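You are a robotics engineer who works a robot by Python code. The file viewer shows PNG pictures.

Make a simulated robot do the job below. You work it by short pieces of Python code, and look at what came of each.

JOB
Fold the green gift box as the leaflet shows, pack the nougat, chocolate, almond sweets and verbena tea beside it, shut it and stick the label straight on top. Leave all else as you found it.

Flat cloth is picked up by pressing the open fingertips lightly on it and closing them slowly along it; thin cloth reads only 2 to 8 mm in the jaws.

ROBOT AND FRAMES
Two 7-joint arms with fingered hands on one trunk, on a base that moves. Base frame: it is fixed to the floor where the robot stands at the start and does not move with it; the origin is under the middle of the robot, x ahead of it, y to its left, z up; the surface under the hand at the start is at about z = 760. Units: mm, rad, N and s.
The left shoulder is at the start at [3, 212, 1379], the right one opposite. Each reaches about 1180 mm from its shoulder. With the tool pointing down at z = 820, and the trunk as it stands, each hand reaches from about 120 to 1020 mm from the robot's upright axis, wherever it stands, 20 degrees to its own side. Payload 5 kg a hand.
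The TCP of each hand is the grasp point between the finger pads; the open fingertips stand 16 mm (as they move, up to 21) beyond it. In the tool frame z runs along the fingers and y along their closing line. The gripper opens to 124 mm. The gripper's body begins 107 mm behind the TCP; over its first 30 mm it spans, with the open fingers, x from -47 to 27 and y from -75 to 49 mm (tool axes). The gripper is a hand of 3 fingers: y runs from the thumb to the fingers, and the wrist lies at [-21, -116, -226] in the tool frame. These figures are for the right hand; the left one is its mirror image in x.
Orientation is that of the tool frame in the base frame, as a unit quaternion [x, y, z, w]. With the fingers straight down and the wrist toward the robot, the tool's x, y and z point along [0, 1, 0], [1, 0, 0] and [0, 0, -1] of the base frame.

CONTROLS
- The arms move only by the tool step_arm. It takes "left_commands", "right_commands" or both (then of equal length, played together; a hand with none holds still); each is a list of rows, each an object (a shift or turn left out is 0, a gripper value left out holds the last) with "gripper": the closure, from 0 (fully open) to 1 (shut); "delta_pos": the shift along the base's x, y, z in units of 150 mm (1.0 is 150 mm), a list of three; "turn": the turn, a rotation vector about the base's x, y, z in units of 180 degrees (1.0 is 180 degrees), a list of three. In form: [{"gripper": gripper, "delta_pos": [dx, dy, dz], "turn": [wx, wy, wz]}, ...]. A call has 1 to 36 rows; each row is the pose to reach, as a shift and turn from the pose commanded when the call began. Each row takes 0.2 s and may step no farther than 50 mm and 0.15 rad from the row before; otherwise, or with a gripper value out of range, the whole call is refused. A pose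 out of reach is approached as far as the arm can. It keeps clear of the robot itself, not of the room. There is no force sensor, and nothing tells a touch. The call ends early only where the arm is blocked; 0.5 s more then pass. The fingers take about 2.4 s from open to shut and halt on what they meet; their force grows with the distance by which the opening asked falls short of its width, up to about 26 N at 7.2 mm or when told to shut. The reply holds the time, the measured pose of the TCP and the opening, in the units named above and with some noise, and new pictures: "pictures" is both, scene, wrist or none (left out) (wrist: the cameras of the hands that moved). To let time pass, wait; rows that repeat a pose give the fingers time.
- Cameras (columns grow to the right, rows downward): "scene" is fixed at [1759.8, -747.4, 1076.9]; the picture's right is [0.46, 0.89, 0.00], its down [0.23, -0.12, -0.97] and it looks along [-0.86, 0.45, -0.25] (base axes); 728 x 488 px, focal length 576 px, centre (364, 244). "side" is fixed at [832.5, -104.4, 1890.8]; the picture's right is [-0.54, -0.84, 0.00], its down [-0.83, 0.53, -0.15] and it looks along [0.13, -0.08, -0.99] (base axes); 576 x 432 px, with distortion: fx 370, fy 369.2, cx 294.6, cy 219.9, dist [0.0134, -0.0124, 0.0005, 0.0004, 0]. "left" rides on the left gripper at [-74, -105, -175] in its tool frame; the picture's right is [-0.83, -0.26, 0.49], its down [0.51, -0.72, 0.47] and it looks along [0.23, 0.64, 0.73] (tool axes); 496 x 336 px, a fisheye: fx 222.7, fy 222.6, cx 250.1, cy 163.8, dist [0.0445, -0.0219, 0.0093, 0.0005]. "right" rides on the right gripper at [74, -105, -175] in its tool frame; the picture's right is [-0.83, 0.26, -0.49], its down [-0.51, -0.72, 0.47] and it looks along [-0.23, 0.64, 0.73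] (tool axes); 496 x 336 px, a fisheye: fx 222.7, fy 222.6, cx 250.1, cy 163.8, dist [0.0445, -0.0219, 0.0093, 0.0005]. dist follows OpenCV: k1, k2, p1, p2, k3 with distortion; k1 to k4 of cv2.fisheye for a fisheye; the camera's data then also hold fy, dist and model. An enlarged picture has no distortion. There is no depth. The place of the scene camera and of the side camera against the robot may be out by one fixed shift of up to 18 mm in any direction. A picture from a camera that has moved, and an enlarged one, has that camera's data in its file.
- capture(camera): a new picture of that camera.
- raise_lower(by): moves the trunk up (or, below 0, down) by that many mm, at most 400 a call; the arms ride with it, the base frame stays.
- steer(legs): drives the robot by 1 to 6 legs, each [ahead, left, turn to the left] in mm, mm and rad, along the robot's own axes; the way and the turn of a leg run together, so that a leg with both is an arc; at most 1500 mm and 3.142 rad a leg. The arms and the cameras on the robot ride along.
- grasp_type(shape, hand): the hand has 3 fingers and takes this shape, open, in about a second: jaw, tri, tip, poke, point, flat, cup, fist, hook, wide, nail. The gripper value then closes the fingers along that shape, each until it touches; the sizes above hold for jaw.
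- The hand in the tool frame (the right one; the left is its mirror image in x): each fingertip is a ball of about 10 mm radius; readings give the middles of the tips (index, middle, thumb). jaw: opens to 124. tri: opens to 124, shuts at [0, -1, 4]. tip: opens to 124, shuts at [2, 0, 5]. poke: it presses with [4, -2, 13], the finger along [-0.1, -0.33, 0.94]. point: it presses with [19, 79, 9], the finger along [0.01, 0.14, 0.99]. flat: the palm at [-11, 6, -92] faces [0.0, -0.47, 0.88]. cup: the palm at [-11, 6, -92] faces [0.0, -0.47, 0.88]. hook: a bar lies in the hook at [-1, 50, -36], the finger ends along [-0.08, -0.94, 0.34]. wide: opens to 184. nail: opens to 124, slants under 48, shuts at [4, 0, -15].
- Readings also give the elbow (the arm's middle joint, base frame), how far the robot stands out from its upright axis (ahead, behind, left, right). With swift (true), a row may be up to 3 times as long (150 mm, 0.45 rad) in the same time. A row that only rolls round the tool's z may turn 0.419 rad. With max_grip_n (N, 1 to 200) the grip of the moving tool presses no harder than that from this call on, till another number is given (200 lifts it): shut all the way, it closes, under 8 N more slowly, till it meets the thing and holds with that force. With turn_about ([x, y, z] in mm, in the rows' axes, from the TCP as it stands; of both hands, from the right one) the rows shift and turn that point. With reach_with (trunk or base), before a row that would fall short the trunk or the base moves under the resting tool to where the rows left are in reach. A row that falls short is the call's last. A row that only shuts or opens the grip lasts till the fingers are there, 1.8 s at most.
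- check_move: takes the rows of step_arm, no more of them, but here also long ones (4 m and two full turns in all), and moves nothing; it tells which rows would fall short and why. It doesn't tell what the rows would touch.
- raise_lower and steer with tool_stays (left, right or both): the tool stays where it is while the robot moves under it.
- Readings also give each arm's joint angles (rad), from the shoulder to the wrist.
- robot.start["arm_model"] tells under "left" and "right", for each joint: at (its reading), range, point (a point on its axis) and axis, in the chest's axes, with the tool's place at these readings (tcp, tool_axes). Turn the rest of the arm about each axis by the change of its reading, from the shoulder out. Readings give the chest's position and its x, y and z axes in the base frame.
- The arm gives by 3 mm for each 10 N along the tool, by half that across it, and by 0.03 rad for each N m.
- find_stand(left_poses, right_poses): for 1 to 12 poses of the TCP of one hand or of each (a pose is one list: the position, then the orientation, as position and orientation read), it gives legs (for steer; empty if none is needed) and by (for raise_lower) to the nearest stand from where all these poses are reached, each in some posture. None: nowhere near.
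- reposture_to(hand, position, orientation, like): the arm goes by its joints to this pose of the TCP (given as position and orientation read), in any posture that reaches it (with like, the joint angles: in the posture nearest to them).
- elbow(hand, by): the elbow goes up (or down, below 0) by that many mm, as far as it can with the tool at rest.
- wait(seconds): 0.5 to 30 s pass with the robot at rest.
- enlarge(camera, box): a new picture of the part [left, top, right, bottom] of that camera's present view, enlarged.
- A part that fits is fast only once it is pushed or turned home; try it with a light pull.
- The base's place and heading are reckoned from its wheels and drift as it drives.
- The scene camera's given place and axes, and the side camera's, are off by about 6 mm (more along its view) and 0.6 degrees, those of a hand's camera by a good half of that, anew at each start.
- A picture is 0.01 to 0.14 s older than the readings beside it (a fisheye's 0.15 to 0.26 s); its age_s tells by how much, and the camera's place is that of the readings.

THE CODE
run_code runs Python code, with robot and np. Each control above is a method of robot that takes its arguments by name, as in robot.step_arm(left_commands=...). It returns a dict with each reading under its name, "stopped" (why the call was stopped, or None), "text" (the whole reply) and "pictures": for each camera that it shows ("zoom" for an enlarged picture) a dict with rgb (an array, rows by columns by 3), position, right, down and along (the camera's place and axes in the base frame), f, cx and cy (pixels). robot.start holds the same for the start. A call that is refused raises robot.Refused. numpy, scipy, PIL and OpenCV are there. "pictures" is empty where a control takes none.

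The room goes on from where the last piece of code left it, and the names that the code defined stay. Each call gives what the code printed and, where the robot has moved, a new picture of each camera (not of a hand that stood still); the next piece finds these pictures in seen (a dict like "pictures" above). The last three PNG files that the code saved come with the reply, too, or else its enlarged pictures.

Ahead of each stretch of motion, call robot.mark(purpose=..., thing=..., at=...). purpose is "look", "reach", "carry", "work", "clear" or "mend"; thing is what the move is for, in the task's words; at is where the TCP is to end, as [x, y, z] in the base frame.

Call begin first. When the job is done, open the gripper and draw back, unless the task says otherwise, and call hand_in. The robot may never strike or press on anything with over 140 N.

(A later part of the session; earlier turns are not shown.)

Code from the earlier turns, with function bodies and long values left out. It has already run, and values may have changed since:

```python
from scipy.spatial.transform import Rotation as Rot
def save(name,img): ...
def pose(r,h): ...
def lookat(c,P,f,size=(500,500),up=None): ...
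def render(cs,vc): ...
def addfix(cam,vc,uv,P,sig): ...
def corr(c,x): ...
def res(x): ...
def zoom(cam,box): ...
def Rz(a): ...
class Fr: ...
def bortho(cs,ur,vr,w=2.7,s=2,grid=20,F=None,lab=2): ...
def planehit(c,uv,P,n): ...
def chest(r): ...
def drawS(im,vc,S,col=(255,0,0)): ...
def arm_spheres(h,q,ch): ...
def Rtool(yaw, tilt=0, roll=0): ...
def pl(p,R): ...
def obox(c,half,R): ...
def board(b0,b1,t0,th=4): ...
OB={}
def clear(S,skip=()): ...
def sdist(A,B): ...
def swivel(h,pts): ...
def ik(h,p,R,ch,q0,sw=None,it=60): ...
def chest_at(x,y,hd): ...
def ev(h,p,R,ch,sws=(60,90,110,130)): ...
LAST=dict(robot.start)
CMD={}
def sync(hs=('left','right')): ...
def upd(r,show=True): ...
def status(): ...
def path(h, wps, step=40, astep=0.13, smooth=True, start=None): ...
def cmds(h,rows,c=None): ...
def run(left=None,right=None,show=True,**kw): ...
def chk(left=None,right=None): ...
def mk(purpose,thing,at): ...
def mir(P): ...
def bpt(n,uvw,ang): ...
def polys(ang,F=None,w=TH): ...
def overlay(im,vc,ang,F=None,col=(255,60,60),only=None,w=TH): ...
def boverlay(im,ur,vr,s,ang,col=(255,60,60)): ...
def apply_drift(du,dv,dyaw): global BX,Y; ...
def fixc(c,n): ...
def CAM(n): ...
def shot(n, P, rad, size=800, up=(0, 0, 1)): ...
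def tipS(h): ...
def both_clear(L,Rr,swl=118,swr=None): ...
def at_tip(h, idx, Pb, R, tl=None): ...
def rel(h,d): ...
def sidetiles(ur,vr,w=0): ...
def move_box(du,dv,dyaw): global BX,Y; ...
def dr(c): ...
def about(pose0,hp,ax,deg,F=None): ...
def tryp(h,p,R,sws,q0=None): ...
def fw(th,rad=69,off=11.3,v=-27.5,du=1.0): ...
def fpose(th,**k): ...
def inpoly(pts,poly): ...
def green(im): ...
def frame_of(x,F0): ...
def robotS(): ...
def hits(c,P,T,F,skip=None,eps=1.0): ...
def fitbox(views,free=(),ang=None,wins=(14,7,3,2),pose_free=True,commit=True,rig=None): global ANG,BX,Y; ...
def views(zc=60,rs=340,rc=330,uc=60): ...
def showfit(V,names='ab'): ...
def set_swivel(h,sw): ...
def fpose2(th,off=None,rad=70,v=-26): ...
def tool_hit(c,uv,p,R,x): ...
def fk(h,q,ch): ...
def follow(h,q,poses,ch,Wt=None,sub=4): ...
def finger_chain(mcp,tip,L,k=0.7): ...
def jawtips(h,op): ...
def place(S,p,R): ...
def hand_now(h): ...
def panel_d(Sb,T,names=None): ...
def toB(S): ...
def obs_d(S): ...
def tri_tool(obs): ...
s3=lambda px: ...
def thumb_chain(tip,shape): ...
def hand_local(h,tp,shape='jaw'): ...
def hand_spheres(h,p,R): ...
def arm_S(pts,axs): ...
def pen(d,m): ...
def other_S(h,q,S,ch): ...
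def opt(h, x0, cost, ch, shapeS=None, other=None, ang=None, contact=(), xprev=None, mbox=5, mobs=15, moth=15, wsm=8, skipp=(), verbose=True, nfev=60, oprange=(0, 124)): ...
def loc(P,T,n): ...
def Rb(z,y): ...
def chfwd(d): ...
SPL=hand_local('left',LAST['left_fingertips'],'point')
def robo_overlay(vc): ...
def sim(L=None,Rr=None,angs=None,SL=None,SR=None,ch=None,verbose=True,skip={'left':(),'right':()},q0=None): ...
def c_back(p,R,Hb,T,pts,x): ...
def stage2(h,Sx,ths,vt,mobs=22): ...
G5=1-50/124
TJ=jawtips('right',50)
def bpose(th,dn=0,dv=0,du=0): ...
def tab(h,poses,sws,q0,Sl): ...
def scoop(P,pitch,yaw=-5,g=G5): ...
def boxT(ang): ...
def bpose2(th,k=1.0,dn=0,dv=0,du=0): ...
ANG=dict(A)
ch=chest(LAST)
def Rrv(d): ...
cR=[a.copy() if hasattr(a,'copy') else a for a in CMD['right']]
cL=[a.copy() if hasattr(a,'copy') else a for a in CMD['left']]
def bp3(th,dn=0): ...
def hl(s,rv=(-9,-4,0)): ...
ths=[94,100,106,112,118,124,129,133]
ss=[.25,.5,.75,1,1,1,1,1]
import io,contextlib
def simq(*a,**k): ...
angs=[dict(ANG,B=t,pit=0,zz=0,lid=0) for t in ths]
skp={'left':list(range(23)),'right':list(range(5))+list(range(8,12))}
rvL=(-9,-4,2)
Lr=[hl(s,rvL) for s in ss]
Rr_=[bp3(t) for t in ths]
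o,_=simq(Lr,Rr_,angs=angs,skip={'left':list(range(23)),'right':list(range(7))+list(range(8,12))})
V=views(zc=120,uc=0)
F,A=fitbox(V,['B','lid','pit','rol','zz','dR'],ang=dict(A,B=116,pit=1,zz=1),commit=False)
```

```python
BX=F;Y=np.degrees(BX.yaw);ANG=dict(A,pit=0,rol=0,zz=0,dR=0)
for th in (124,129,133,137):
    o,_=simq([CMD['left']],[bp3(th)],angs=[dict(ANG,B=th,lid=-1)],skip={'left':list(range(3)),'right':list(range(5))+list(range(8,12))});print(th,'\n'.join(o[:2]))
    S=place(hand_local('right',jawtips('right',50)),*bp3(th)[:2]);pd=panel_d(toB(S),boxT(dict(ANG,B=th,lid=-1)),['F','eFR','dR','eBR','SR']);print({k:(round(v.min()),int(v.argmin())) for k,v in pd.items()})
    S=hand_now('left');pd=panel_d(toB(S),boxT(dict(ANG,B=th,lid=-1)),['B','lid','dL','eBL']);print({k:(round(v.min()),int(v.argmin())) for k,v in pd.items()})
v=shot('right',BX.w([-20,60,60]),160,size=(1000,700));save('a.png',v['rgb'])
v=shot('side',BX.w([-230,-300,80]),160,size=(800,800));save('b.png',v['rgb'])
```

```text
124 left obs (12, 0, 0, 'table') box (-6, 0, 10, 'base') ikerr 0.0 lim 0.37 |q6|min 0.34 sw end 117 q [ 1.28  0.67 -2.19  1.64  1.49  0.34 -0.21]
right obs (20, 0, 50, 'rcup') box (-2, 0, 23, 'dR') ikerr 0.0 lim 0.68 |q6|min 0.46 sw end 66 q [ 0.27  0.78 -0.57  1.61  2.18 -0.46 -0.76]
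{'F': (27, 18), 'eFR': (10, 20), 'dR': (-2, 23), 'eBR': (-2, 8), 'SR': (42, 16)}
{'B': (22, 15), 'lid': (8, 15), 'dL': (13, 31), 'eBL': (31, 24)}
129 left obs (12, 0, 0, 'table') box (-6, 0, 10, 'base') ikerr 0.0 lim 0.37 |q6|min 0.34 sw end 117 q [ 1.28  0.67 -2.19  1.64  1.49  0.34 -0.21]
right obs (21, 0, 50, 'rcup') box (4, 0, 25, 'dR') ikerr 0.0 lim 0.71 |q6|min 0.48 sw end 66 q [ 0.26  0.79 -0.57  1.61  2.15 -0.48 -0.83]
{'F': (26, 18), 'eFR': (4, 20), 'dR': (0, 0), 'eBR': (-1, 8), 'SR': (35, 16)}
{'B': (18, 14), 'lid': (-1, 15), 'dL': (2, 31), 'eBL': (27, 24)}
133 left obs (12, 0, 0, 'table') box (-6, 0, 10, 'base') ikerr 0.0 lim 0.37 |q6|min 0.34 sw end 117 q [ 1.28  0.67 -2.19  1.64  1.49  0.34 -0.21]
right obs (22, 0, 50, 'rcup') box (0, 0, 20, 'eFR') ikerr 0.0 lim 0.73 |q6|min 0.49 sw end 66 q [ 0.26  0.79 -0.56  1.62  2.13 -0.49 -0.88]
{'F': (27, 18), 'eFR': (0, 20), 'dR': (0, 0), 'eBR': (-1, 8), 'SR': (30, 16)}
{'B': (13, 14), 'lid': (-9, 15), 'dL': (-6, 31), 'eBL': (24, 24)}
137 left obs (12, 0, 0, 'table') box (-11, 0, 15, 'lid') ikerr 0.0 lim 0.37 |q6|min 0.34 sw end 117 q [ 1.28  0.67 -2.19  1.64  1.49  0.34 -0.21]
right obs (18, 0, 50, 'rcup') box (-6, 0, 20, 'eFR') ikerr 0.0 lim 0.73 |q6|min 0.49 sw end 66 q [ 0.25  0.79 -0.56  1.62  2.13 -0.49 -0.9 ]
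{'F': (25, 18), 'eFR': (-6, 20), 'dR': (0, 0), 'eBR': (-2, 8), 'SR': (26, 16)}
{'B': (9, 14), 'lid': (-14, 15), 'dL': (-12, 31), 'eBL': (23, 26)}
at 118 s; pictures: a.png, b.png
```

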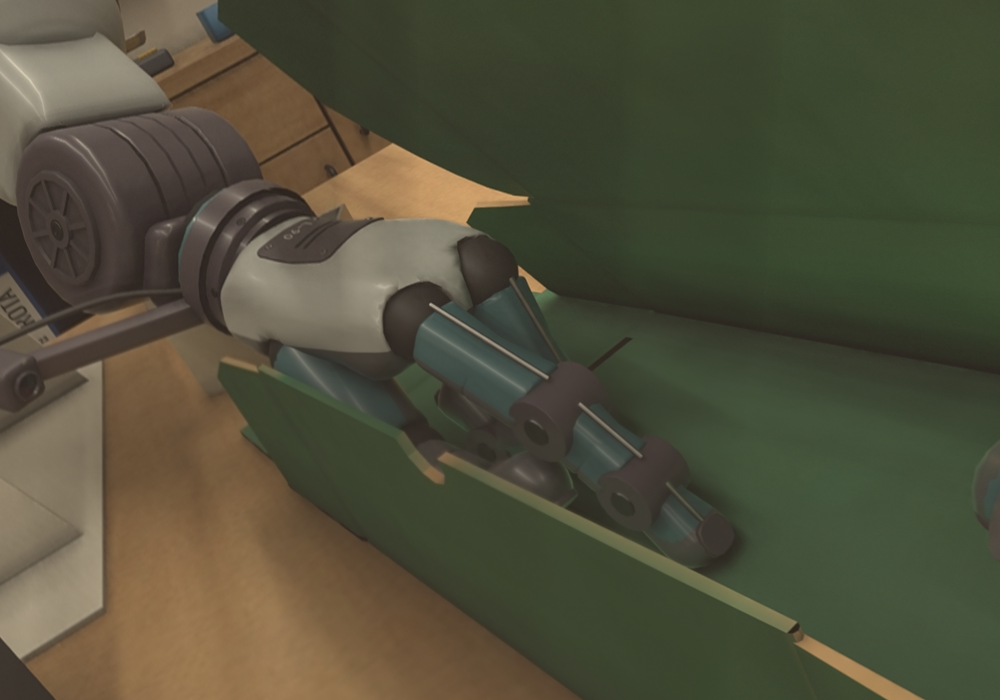

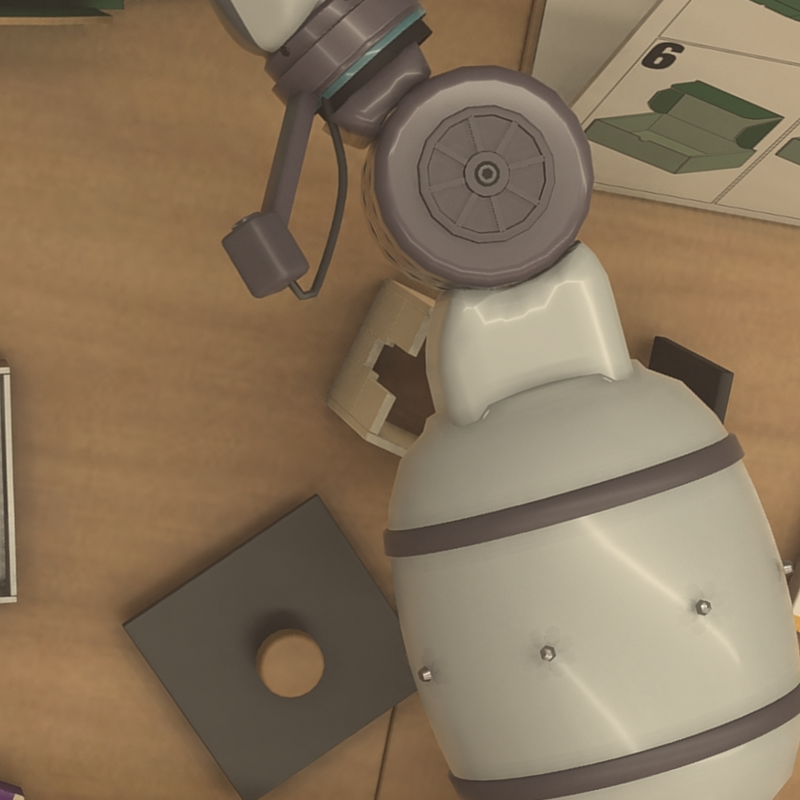

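```python
mk('work','back wall of the gift box',bp3(134)[0])
run(None,[bp3(t) for t in (121,126,130,134)])
V=views(zc=100,uc=0)
F,A=fitbox(V,['B','lid','pit','rol','zz','dR','dL','F'],ang=dict(ANG,B=130),commit=False)
save('a.png',overlay(V[0]['rgb'],V[0],A,F));save('b.png',overlay(V[1]['rgb'],V[1],A,F))
v=shot('right',BX.w([-20,60,60]),160,size=(1000,700));save('c.png',v['rgb'])
```

```text
left point tcp(box) [-30.41  62.46 -23.1 ] err [ 0.16 -0.63  8.29] [-0.38 -0.03  0.08] open 119.2 sw 117 (19, 'lcup')
    tips(tool) [[-17.6, 77.5, -0.3], [13.9, -8.7, -68.8], [-22.7, 38.3, -33.9]] box [[-21.4, -8.0, 12.5], [-21.7, 104.7, 33.0], [-39.9, 38.4, 26.5]] q [1.292, 0.681, -2.192, 1.656, 1.496, 0.335, -0.213]
right jaw tcp(box) [  -8.61 -131.07   60.5 ] err [-1.22 -0.69  0.26] [ 0.17 -0.41  0.31] open 51.8 sw 66 (22, 'rcup')
    tips(tool) [[9.0, 37.9, 4.7], [-15.3, 35.7, 4.8], [0.6, -35.2, 2.7]] box [[21.2, -114.1, 79.5], [30.2, -131.7, 65.3], [-38.7, -135.7, 42.7]] q [0.258, 0.791, -0.559, 1.614, 2.129, -0.501, -0.902]
fit [-1.94 -1.13 -1.12] {'B': 128.9, 'lid': -0.8, 'pit': 0.6, 'rol': -0.0, 'zz': -0.8, 'dR': 9.2, 'dL': 1.0, 'F': 96.6} med res 0.36 {'base': 68, 'F': 1, 'B': 68, 'lid': 5, 'tuck': 90, 'eBL': 32, 'eFL': 2, 'SL': 19, 'IL': 28, 'eBR': 18, 'SR': 21, 'IR': 62, 'dL': 29, 'dR': 6}
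at 119 s; pictures: scene, right, side, a.png, b.png, c.png
```

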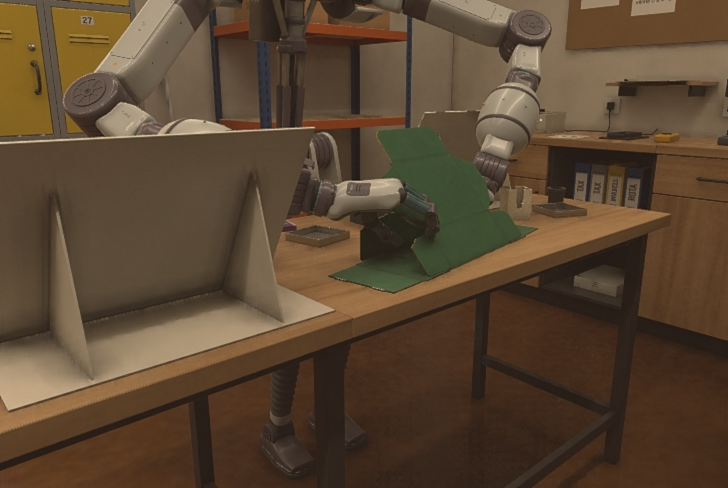

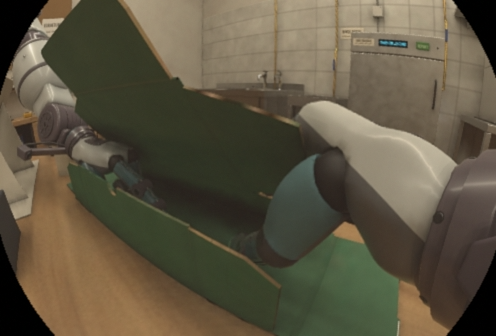

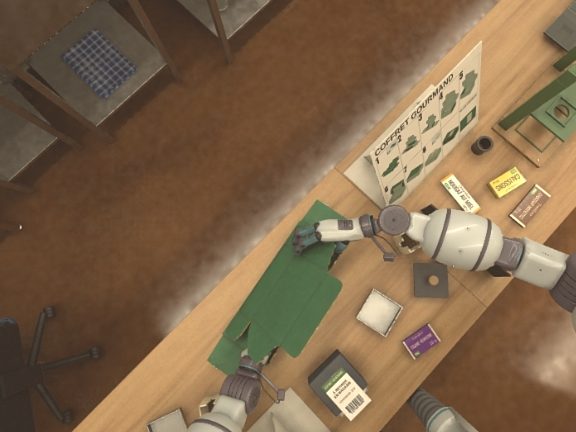

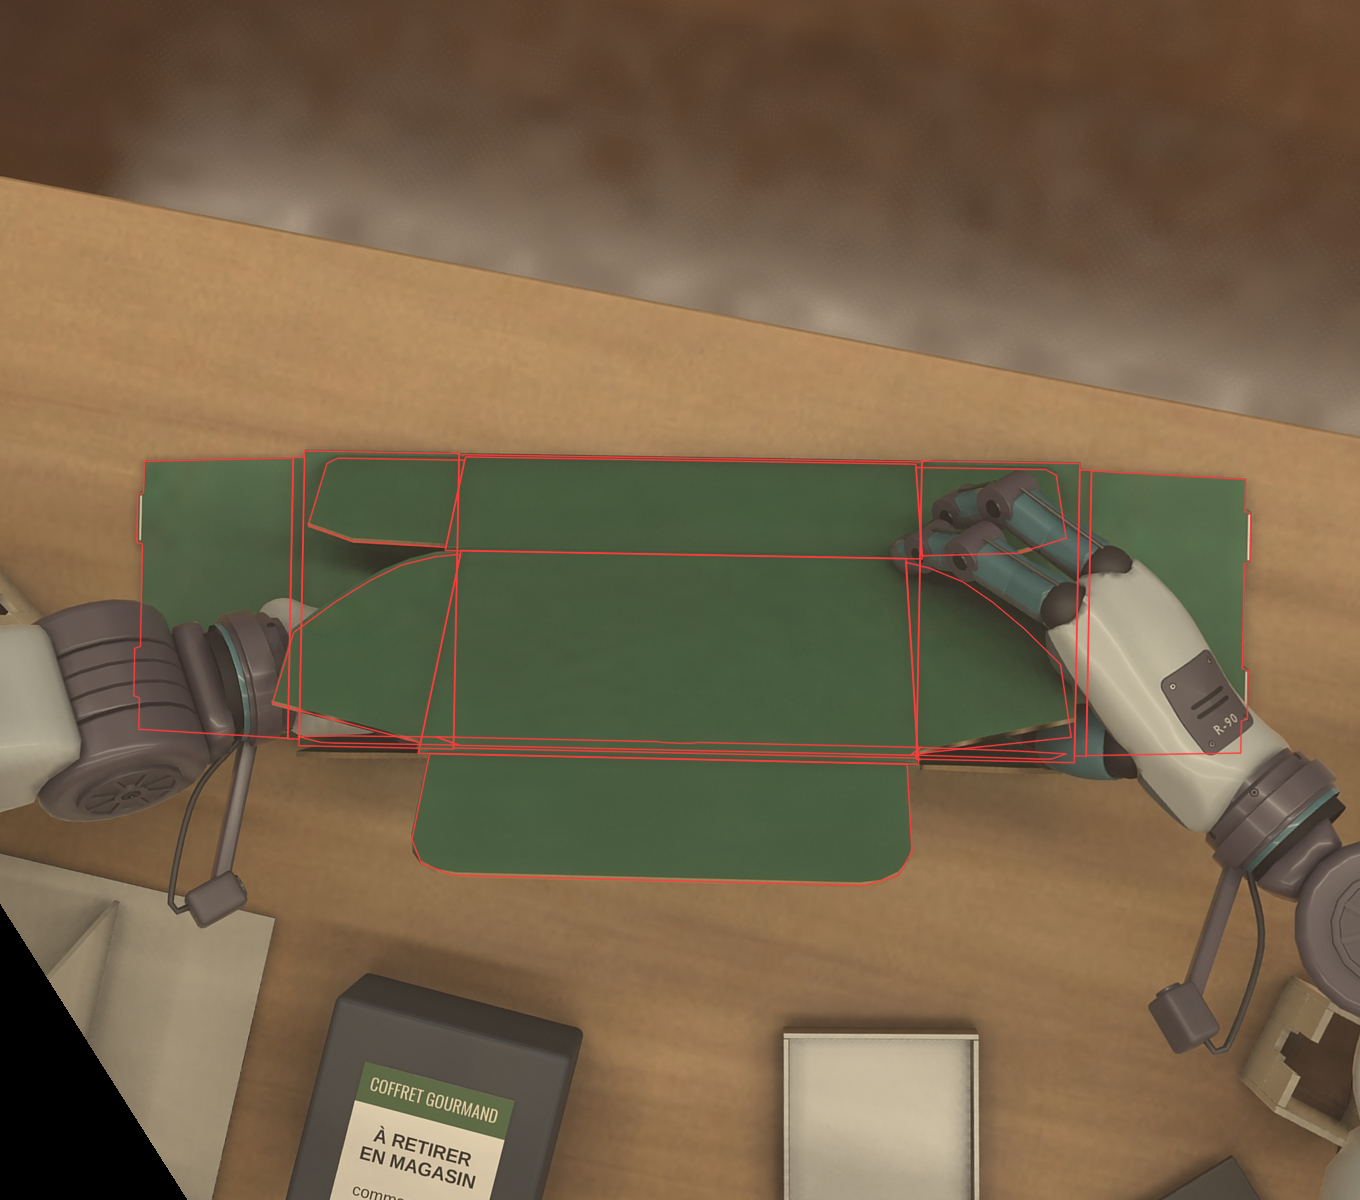

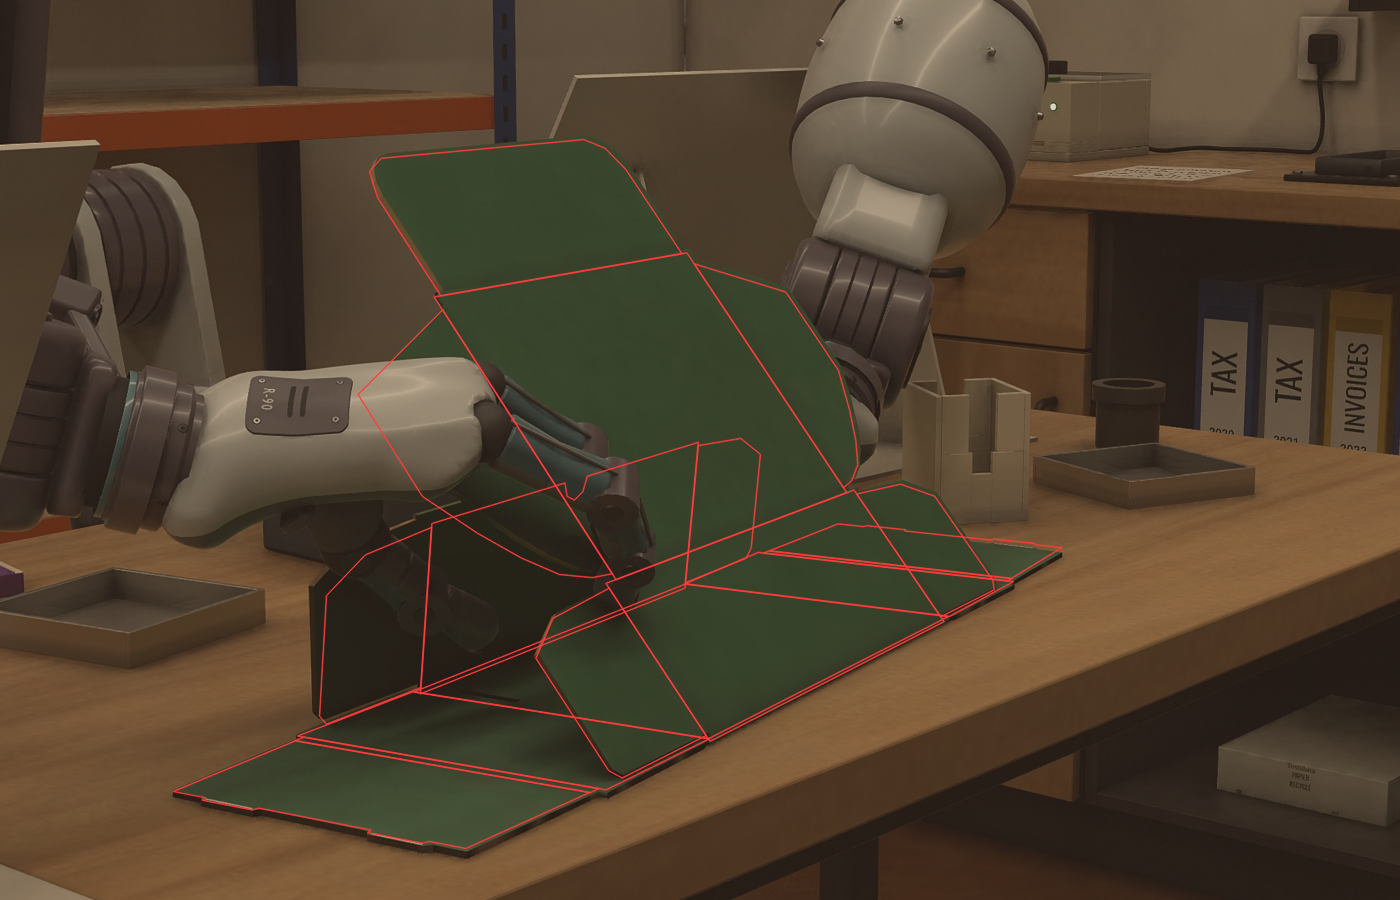

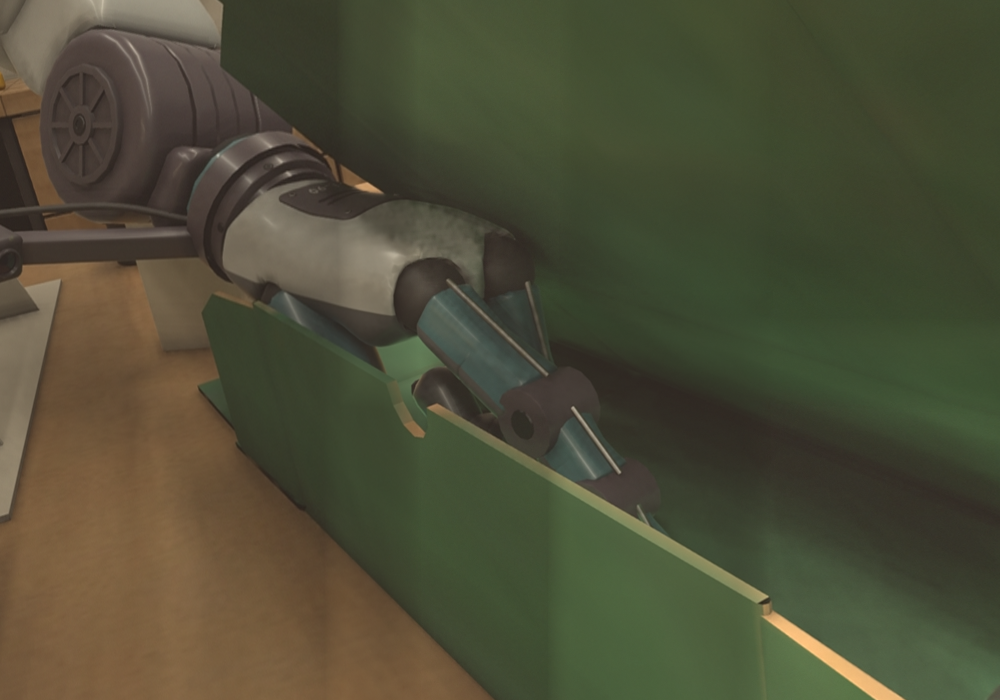

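```python
BX=F;Y=np.degrees(BX.yaw);ANG=dict(A,pit=0,rol=0,zz=0,dR=4,dL=0,F=90.7)
def bp4(th,dv=0,du=0,ths_=None):
    p,R,g=bp3(max(th,88) if ths_ is None else ths_);T=boxT({'B':th})['B'];l=np.array([173+du,-115+dv,-11.0])
    return [BX.w(T[0]@l+T[1])-R@TJ[0],R,G5]
tb=[130,122,112,101,90,80]
rows=[bp4(130),bp4(122),bp4(112),bp4(101),bp4(90),bp4(79,dv=-8,du=-8)]
o,_=simq(None,rows,angs=[dict(ANG,B=max(t,85)) for t in tb],skip={'left':list(range(23)),'right':list(range(5))+list(range(8,12))});print('\n'.join(o[1:]))
print([round((Rot.from_matrix(b[1]@a[1].T)).magnitude(),2) for a,b in zip([CMD['right']]+rows,rows)])
mk('clear','back wall of the gift box',rows[-1][0])
run(None,path('right',rows,step=25))
V=views(zc=150,uc=30)
F,A=fitbox(V,['B','lid','dR','dL','F','eBR','eFR'],ang=dict(ANG,B=85),commit=False)
save('a.png',overlay(V[0]['rgb'],V[0],A,F));save('b.png',overlay(V[1]['rgb'],V[1],A,F))
```

```text
right obs (20, 1, 50, 'rcup') box (-1, 2, 23, 'dR') ikerr 0.0 lim 0.65 |q6|min 0.19 sw end 82 q [ 0.66  0.9  -1.07  1.55  2.17 -0.23  0.04]
between 109 at 2 of 6

[0.07, 0.15, 0.19, 0.18, 0.17, 0.03]
left point tcp(box) [-30.1   62.86 -20.8 ] err [-0.22 -0.78 10.59] [-0.15 -0.02  0.18] open 119.2 sw 116 (22, 'lcup')
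    tips(tool) [[-19.0, 76.4, 0.1], [13.9, -8.7, -68.8], [-23.3, 37.0, -31.9]] box [[-21.2, -7.3, 13.9], [-22.3, 105.0, 35.4], [-40.0, 38.4, 26.5]] q [1.29, 0.682, -2.187, 1.658, 1.51, 0.326, -0.225]
right jaw tcp(box) [  70.25 -125.65   81.8 ] err [-0.04 -2.55 -1.34] [ 0.4  -0.16  0.34] open 49.9 sw 81 (22, 'leaflet')
    tips(tool) [[9.3, 35.5, 4.6], [-15.6, 35.1, 5.3], [0.6, -35.2, 2.7]] box [[107.1, -124.9, 85.2], [102.7, -135.1, 62.8], [36.4, -115.7, 83.8]] q [0.649, 0.888, -1.058, 1.538, 2.196, -0.248, 0.007]
fit [-0.06 -1.   -0.26] {'B': 85.8, 'lid': -1.3, 'dR': -1.2, 'dL': 0.6, 'F': 90.3, 'eBR': 1.5, 'eFR': -0.2} med res 0.41 {'base': 3, 'F': 15, 'tuck': 52, 'eBL': 24, 'eFL': 4, 'dL': 49, 'SL': 4, 'IL': 27, 'eBR': 8, 'eFR': 23, 'dR': 38, 'SR': 10, 'IR': 23, 'lid': 3, 'spR': 2}
at 121 s; pictures: scene, right, side, a.png, b.png
```

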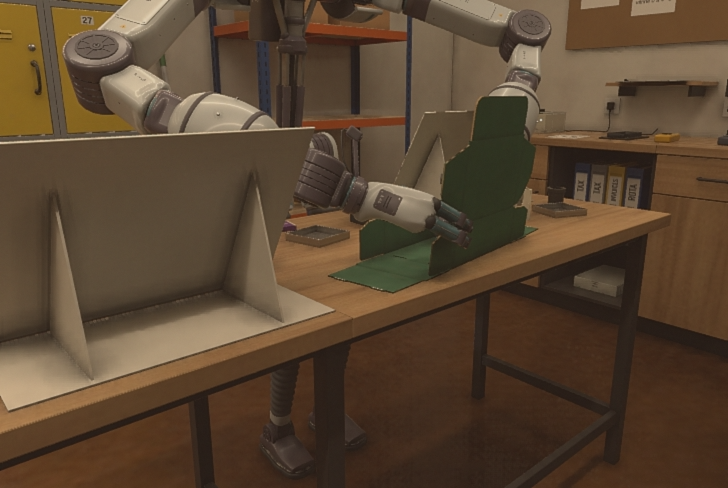

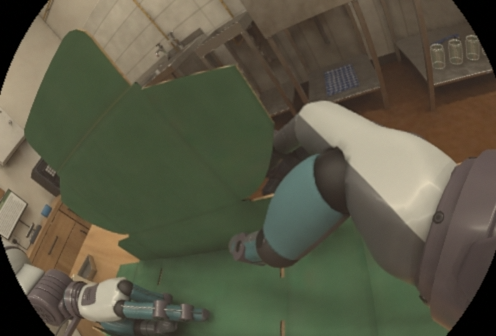

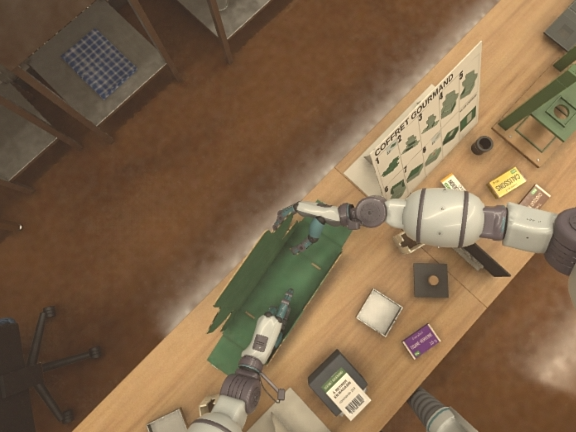

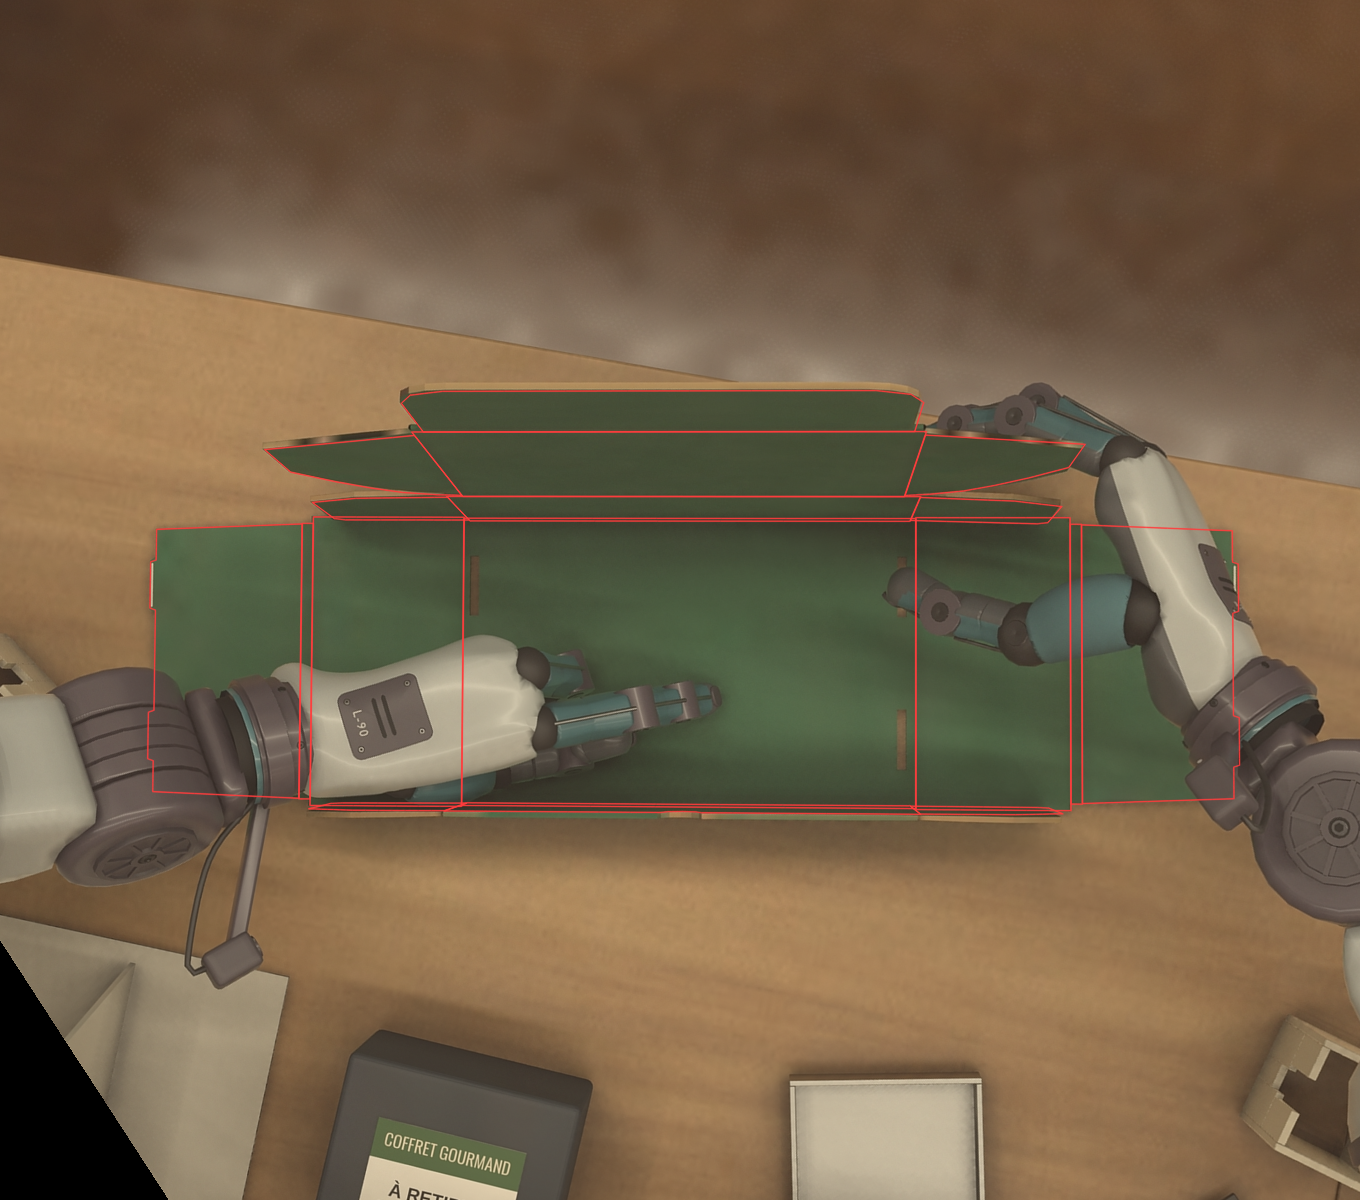

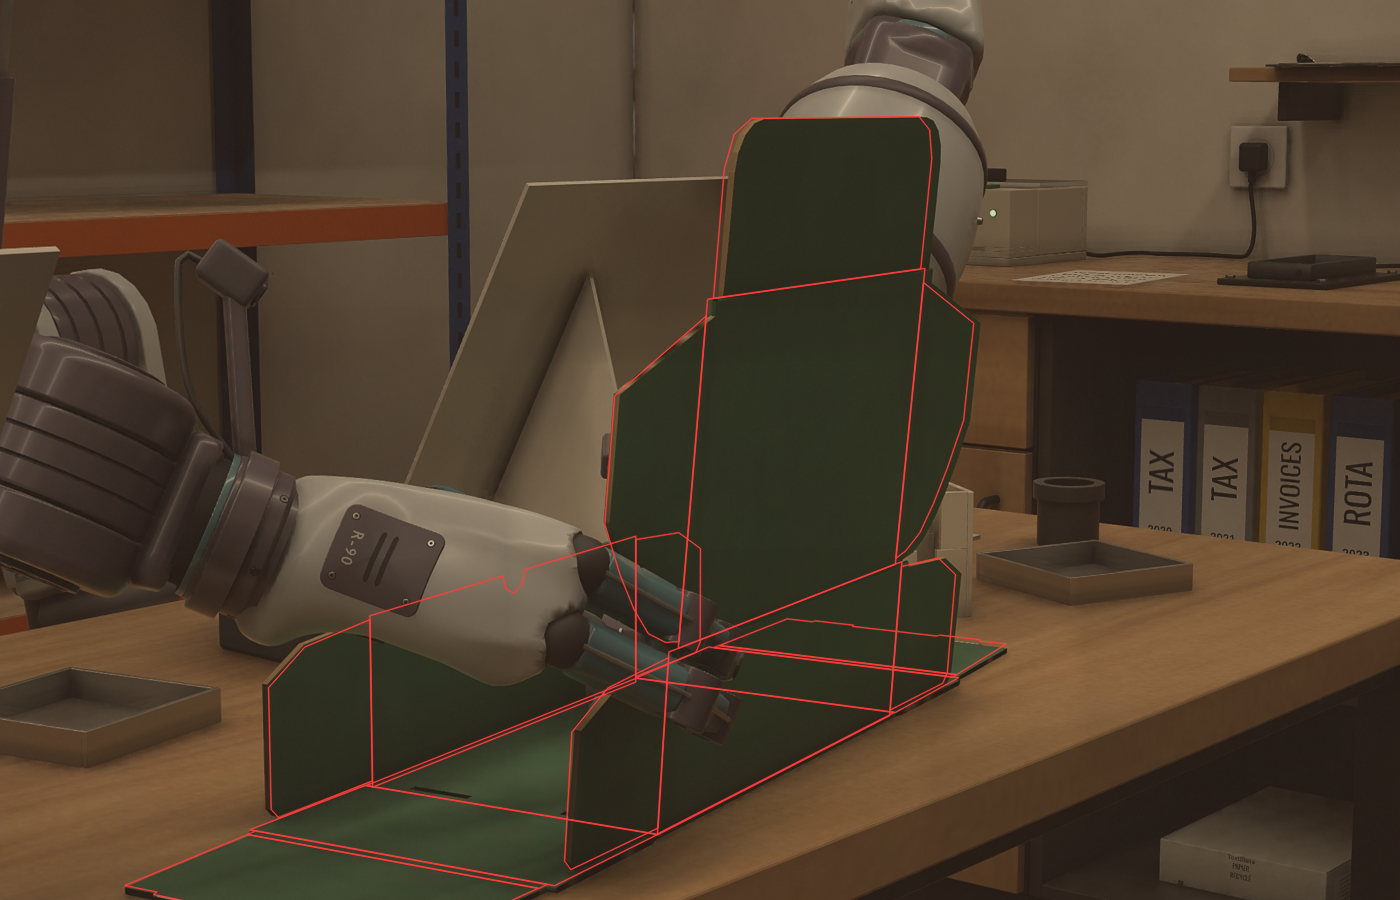

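```python
BX=F;Y=np.degrees(BX.yaw);ANG=dict(A,dR=0,dL=0,eBR=0,eFR=0)
ch=chest(LAST);oth=other_S('left',LAST['left_joint angles'],SPL,ch)
def inP(T,n,P): return (np.atleast_2d(P)[:,:3]-T[n][1])@T[n][0]
xR=np.r_[LAST['right_joint angles'],0.5];Rprev=pose(LAST,'right')[1];EAR=[]
plan=[(0,None,None),(25,None,(-60,-185,92)),(48,0,(-93,-180,80)),(58,15,None),(72,50,None),(92,88,None),(112,110,None),(131,131,None)]
for eb,ef,tp in plan:
    an=dict(ANG,eBR=eb,eFR=ef or 0)
    def cost(p,R,Hb,T,pts,x):
        l=inP(T,'eBR',Hb);f=inP(T,'eFR',Hb)
        o=[(l[0]-[77+50,-165,-10.3])*[.4,.5,5],Rot.from_matrix(R@Rprev.T).as_rotvec()*25]
        if tp is not None: o.append((Hb[16,:3]-tp)*[1,.3,.3])
        elif ef is not None: o.append((f[16]-[-77-50,-168,-10.3])*[.4,.5,5])
        return np.concatenate(o)
    xR,p,R,Hb=opt('right',xR,cost,ch,other=oth,ang=an,contact=[(i,-1) for i in (0,1,2,8,9,10,16,17,18)]+[(i,2) for i in (3,4,5,6,11,12,13,14,19)],mbox=6,mobs=18,wsm=6,oprange=(30,124))
    Rprev=R;T=boxT(an);EAR.append((eb,ef,xR,p,R))
    print(eb,ef,'idx',inP(T,'eBR',Hb)[0].round(),'mid',inP(T,'eBR',Hb)[8].round(),'thumb',inP(T,'eFR',Hb)[16].round(),'box',Hb[0,:3].round(),Hb[16,:3].round(),'z',R[:,2]@BX.R,'y',R[:,1]@BX.R)
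```

```text
q [ 0.51  0.9  -0.96  1.56  2.17 -0.11 -0.07  0.58] sw 81 | box -1 s8 eBR | obs 26 s50 leaflet | oth 121 wrist [-122. -313.  145.]
0 None idx [ 130. -160.  -10.] mid [ 109. -171.   -9.] thumb [-124. -140.   96.] box [  93. -160.   54.] [  18. -140.   48.] z [ 0.28  0.82 -0.5 ] y [ 0.95 -0.32 -0.01]
   q [ 0.68  1.04 -1.17  1.62  2.18 -0.28  0.05  1.1 ] sw 92 | box 0 s0 eBR | obs 26 s50 leaflet | oth 147 wrist [-126. -354.  191.]
25 None idx [ 138. -175.  -10.] mid [ 117. -187.  -12.] thumb [-153. -159.   18.] box [  68. -174.   63.] [ -60. -159.   78.] z [ 0.05  0.84 -0.54] y [ 0.97 -0.16 -0.16]
   q [ 0.75  1.06 -1.25  1.62  2.2  -0.38 -0.03  1.24] sw 95 | box 0 s0 eBR | obs 26 s50 leaflet | oth 155 wrist [-123. -359.  200.]
48 0 idx [ 131. -171.  -10.] mid [ 111. -181.  -19.] thumb [-152. -163.  -15.] box [  50. -162.   57.] [ -93. -163.   76.] z [-0.07  0.81 -0.58] y [ 0.98 -0.03 -0.17]
   q [ 0.8   1.05 -1.32  1.63  2.2  -0.3  -0.19  1.01] sw 96 | box -0 s16 eFR | obs 26 s50 leaflet | oth 145 wrist [-122. -347.  195.]
58 15 idx [ 126. -168.  -10.] mid [ 108. -176.  -24.] thumb [-129. -162.  -10.] box [  44. -155.   53.] [ -77. -163.   54.] z [-0.04  0.74 -0.68] y [ 1.    0.02 -0.04]
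   q [ 0.82  1.03 -1.34  1.64  2.05 -0.28 -0.12  0.69] sw 95 | box -0 s16 eFR | obs 26 s50 leaflet | oth 134 wrist [-113. -332.  202.]
72 50 idx [ 129. -167.  -10.] mid [ 113. -169.  -28.] thumb [-127. -163.  -10.] box [  38. -144.   56.] [ -49. -156.   51.] z [-0.03  0.68 -0.73] y [1.   0.06 0.01]
   q [ 0.65  0.98 -1.13  1.64  1.9  -0.27  0.07  0.42] sw 88 | box -0 s16 eFR | obs 33 s50 leaflet | oth 108 wrist [-119. -314.  186.]
92 88 idx [ 127. -164.  -10.] mid [ 109. -163.  -26.] thumb [-127. -168.  -10.] box [  34. -128.   55.] [ -28. -131.   51.] z [ 0.03  0.75 -0.66] y [ 1.   -0.05 -0.01]
   q [ 0.56  0.94 -1.02  1.65  1.8  -0.29  0.17  0.39] sw 83 | box -0 s16 eFR | obs 43 s50 leaflet | oth 90 wrist [-125. -298.  178.]
112 110 idx [ 127. -166.  -10.] mid [ 108. -160.  -24.] thumb [-127. -166.  -10.] box [  32. -111.   55.] [ -27. -112.   51.] z [ 0.04  0.78 -0.62] y [ 1.   -0.07 -0.02]
   q [ 0.51  0.91 -0.97  1.66  1.73 -0.29  0.23  0.49] sw 80 | box -0 s16 eFR | obs 25 s8 table | oth 74 wrist [-127. -284.  172.]
131 131 idx [ 127. -166.  -10.] mid [ 107. -157.  -21.] thumb [-127. -167.  -10.] box [ 37. -95.  54.] [-32. -95.  51.] z [ 0.05  0.8  -0.59] y [ 1.   -0.09 -0.03]
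at 121 s; pictures: none, as the robot has not moved
```

```python
xR=np.r_[LAST['right_joint angles'],0.5];Rprev=pose(LAST,'right')[1];EAR=[]
plan=[(0,None,None),(16,None,(-35,-155,80)),(33,None,(-66,-165,99)),(52,0,(-96,-165,94)),(54,0,(-95,-165,66)),(60,18,None),(72,50,None),(92,88,None),(112,110,None),(131,131,None)]
for eb,ef,tp in plan:
    an=dict(ANG,eBR=eb,eFR=ef or 0)
    def cost(p,R,Hb,T,pts,x):
        l=inP(T,'eBR',Hb);f=inP(T,'eFR',Hb)
        o=[(l[0]-[77+52,-167,-10.3])*[.6,.7,5],Rot.from_matrix(R@Rprev.T).as_rotvec()*20,[max(0,R[:,2]@BX.R[:,1]-.76)*60*(eb>0)]]
        if tp is not None: o.append((Hb[16,:3]-tp)*[1.5,.3,1.5])
        elif ef is not None: o.append((f[16]-[-77-50,-168,-10.3])*[.4,.5,5])
        return np.concatenate(o)
    xR,p,R,Hb=opt('right',xR,cost,ch,other=oth,ang=an,contact=[(i,-1) for i in (0,1,2,8,9,10,16,17,18)]+[(i,2) for i in (3,4,5,6,11,12,13,14,19)],mbox=6,mobs=22,wsm=6,oprange=(30,124),verbose=False)
    Rprev=R;T=boxT(an);EAR.append((eb,ef,xR,p,R))
    print(eb,ef,'op %.0f'%(xR[7]*100),'sw %.0f'%swivel('right',fk('right',xR[:7],ch)[2]),'idx',inP(T,'eBR',Hb)[0].round(),'mid',inP(T,'eBR',Hb)[8].round(),'box',Hb[0,:3].round(),Hb[16,:3].round(),'z',R[:,2]@BX.R,'y',R[:,1]@BX.R)
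wp=[[e[3],e[4],1-e[2][7]*100/124] for e in EAR]
rows=path('right',wp,step=25)
def trace(h,rows,angs=None,S=None,names=None,every=1,q0=None):
    ch=chest(LAST);qs=follow(h,LAST[h+'_joint angles'] if q0 is None else q0,[(a[0],a[1]) for a in rows],ch)
    for i,(q,a) in enumerate(zip(qs,rows)):
        if i%every and i!=len(rows)-1: continue
        p,R,pts,axs=fk(h,q,ch);Hs=place(S if S is not None else hand_local(h,jawtips(h,124*(1-a[2]))),a[0],a[1]);Sx=np.vstack([Hs,arm_S(pts,axs)])
        od=obs_d(Sx);j=np.unravel_index(np.argmin(od+np.where((np.arange(len(Sx))<23)[None]&(np.array(list(OB))=='table')[:,None],20,0)),od.shape)
        pd=panel_d(toB(Sx),boxT(ANG if angs is None else angs[i] if isinstance(angs,list) else angs),names);Hb=toB(Hs)
        ks=sorted(pd,key=lambda k:pd[k].min())[:3]
        print(i,'g%.2f'%a[2],'sw%.0f'%swivel(h,pts),'q6 %.2f'%q[5],'e%.0f'%np.linalg.norm(p-a[0]),'%s %.0f s%d'%(list(OB)[j[0]],od[j],j[1]),'i',Hb[0,:3].round(),'t',Hb[16,:3].round(),[(k,round(pd[k].min()),int(pd[k].argmin())) for k in ks])
    return qs
_=trace('right',rows,names=['F','eFR','dR','B','SR','IR'])
```

```text
0 None op 54 sw 85 idx [ 132. -161.  -11.] mid [ 111. -172.   -8.] box [  93. -161.   55.] [  22. -141.   51.] z [ 0.29  0.81 -0.51] y [ 0.94 -0.34 -0.02]
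16 None op 98 sw 89 idx [ 136. -168.  -10.] mid [ 117. -182.   -9.] box [  79. -169.   60.] [ -35. -146.   79.] z [ 0.08  0.8  -0.6 ] y [ 0.95 -0.25 -0.2 ]
33 None op 117 sw 88 idx [ 132. -169.  -10.] mid [ 114. -185.  -13.] box [  63. -167.   57.] [ -66. -151.   99.] z [-0.1   0.76 -0.65] y [ 0.93 -0.17 -0.34]
52 0 op 124 sw 89 idx [ 130. -173.  -10.] mid [ 113. -186.  -20.] box [  45. -161.   57.] [ -94. -160.   94.] z [-0.16  0.73 -0.67] y [ 0.96 -0.06 -0.29]
54 0 op 124 sw 89 idx [ 127. -167.  -10.] mid [ 110. -178.  -24.] box [  48. -156.   54.] [ -95. -162.   66.] z [-0.08  0.69 -0.72] y [ 0.99 -0.01 -0.12]
60 18 op 98 sw 87 idx [ 128. -167.  -10.] mid [ 112. -174.  -27.] box [  44. -153.   55.] [ -73. -167.   54.] z [-0.06  0.64 -0.76] y [ 1.    0.06 -0.02]
72 50 op 66 sw 87 idx [ 129. -167.  -10.] mid [ 114. -170.  -29.] box [  38. -144.   56.] [ -47. -158.   52.] z [-0.04  0.62 -0.78] y [1.   0.08 0.01]
92 88 op 40 sw 84 idx [ 129. -167.  -10.] mid [ 112. -165.  -27.] box [  32. -128.   57.] [ -28. -131.   51.] z [ 0.05  0.7  -0.71] y [ 1.   -0.05  0.02]
112 110 op 38 sw 81 idx [ 129. -167.  -10.] mid [ 111. -161.  -25.] box [  31. -110.   57.] [ -27. -112.   51.] z [ 0.07  0.73 -0.68] y [ 1.   -0.08  0.01]
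131 131 op 48 sw 78 idx [ 129. -167.  -10.] mid [ 111. -157.  -22.] box [ 36. -94.  56.] [-32. -95.  51.] z [ 0.07  0.75 -0.66] y [ 1.   -0.09  0.01]
0 g0.58 sw83 q6 -0.16 e0 leaflet 22 s50 i [  99. -144.   65.] t [  28. -129.   63.] [('B', 20, 0), ('dR', 21, 0), ('SR', 34, 8)]
1 g0.57 sw84 q6 -0.06 e0 leaflet 28 s50 i [  93. -161.   55.] t [  22. -141.   51.] [('SR', 23, 8), ('B', 33, 0), ('dR', 35, 0)]
2 g0.49 sw90 q6 -0.05 e0 leaflet 25 s50 i [  93. -167.   55.] t [  13. -145.   54.] [('SR', 23, 8), ('IR', 35, 8), ('dR', 38, 0)]
3 g0.41 sw96 q6 -0.03 e0 leaflet 25 s50 i [  91. -169.   56.] t [   0. -146.   59.] [('SR', 23, 8), ('IR', 34, 8), ('dR', 38, 0)]
4 g0.33 sw102 q6 -0.02 e0 leaflet 29 s50 i [  86. -169.   58.] t [ -14. -146.   67.] [('SR', 25, 8), ('IR', 34, 8), ('dR', 36, 0)]
5 g0.25 sw107 q6 -0.02 e0 leaflet 34 s50 i [  81. -169.   60.] t [ -29. -145.   75.] [('SR', 27, 8), ('eFR', 31, 18), ('dR', 35, 0)]
6 g0.16 sw113 q6 -0.05 e0 leaflet 35 s50 i [  75. -169.   60.] t [ -43. -147.   85.] [('eFR', 22, 16), ('SR', 29, 8), ('F', 32, 16)]
7 g0.08 sw118 q6 -0.11 e0 leaflet 35 s50 i [  67. -168.   59.] t [ -60. -150.   96.] [('eFR', 13, 16), ('F', 27, 16), ('SR', 29, 8)]
8 g0.02 sw116 q6 -0.19 e0 leaflet 38 s50 i [  48. -164.   58.] t [ -87. -156.   96.] [('eFR', 10, 16), ('SR', 27, 8), ('F', 30, 16)]
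9 g0.00 sw113 q6 -0.19 e0 leaflet 40 s50 i [  46. -159.   56.] t [ -95. -161.   83.] [('eFR', 8, 16), ('SR', 26, 8), ('F', 35, 16)]
10 g0.01 sw109 q6 -0.16 e0 leaflet 42 s50 i [  47. -156.   54.] t [ -94. -162.   65.] [('eFR', 1, 18), ('SR', 24, 8), ('F', 35, 16)]
11 g0.09 sw108 q6 -0.17 e0 leaflet 39 s50 i [  46. -155.   54.] t [ -86. -164.   59.] [('eFR', -4, 17), ('SR', 24, 8), ('F', 35, 16)]
12 g0.18 sw107 q6 -0.18 e0 leaflet 35 s50 i [  45. -153.   54.] t [ -77. -167.   55.] [('eFR', -12, 16), ('SR', 25, 8), ('dR', 36, 4)]
13 g0.26 sw106 q6 -0.17 e0 leaflet 34 s50 i [  43. -152.   55.] t [ -68. -167.   53.] [('eFR', -7, 18), ('SR', 26, 8), ('dR', 33, 4)]
14 g0.34 sw106 q6 -0.17 e0 leaflet 33 s50 i [  41. -150.   56.] t [ -60. -164.   52.] [('eFR', -2, 18), ('SR', 27, 8), ('dR', 29, 4)]
15 g0.42 sw106 q6 -0.15 e0 leaflet 33 s50 i [  39. -147.   56.] t [ -51. -161.   52.] [('eFR', 4, 18), ('dR', 26, 4), ('SR', 28, 8)]
16 g0.50 sw106 q6 -0.13 e0 leaflet 36 s50 i [  37. -143.   56.] t [ -44. -155.   51.] [('eFR', 10, 18), ('dR', 25, 4), ('SR', 28, 8)]
17 g0.58 sw105 q6 -0.09 e0 leaflet 41 s50 i [  34. -138.   57.] t [ -37. -146.   51.] [('eFR', 15, 18), ('dR', 26, 4), ('SR', 27, 8)]
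18 g0.66 sw104 q6 -0.05 e0 leaflet 49 s50 i [  32. -130.   57.] t [ -29. -134.   51.] [('eFR', 19, 19), ('dR', 25, 4), ('SR', 27, 8)]
19 g0.69 sw102 q6 -0.01 e0 table 29 s8 i [  31. -110.   57.] t [ -27. -112.   51.] [('eFR', 19, 20), ('dR', 23, 4), ('F', 24, 18)]
20 g0.61 sw101 q6 0.01 e0 table 28 s8 i [ 36. -94.  56.] t [-32. -95.  51.] [('eFR', 15, 20), ('F', 16, 19), ('B', 18, 10)]
at 121 s; pictures: none, as the robot has not moved
```

```python
mk('work','right ears of the gift box',rows[-1][0])
run(None,rows[:5],show=False)
sw=swivel('right',fk('right',LAST['right_joint angles'],chest(LAST))[2]);print('sw',sw)
if sw>75 and not LAST['stopped']:
    run(None,rows[5:11])
else: status()
V=views(zc=80,uc=0,rs=300,rc=300)
F,A=fitbox(V,['B','eBR','eFR','F'],ang=dict(ANG,eBR=54),commit=False)
save('a.png',overlay(V[0]['rgb'],V[0],A,F));save('b.png',overlay(V[1]['rgb'],V[1],A,F))
v=shot('right',BX.w([-20,-150,50]),130,size=(1000,700));save('c.png',v['rgb'])
```

```text
sw 100.80075100202717
left point tcp(box) [-31.73  64.76 -22.5 ] err [-1.63  0.25  8.89] [-0.26  0.09  0.16] open 119.2 sw 117 (20, 'lcup')
    tips(tool) [[-19.0, 76.4, 0.1], [13.9, -8.7, -68.8], [-22.7, 36.9, -33.4]] box [[-22.5, -5.3, 12.3], [-23.9, 107.1, 33.7], [-40.9, 41.3, 26.0]] q [1.292, 0.682, -2.192, 1.656, 1.499, 0.332, -0.211]
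right jaw tcp(box) [ -23.17 -166.66   60.8 ] err [ 0.09 -2.12  1.18] [ 0.06  0.74 -0.68] open 116.1 sw 109 (41, 'leaflet')
    tips(tool) [[7.9, 75.3, 1.7], [-16.4, 74.5, 3.5], [8.9, -82.4, -1.4]] box [[52.2, -161.2, 55.6], [48.8, -177.5, 37.8], [-103.9, -159.7, 78.2]] q [1.173, 1.08, -1.789, 1.695, 2.142, -0.178, 0.052]
fit [-1.4   0.21 -1.64] {'B': 94.8, 'eBR': 54.0, 'eFR': -5.5, 'F': 92.9} med res 0.57 {'F': 9, 'lid': 36, 'tuck': 42, 'dL': 46, 'SL': 4, 'IL': 32, 'dR': 36, 'IR': 52, 'B': 1, 'eBL': 15, 'eFR': 4, 'SR': 13, 'spR': 1}
at 125 s; pictures: scene, right, side, a.png, b.png, c.png
```

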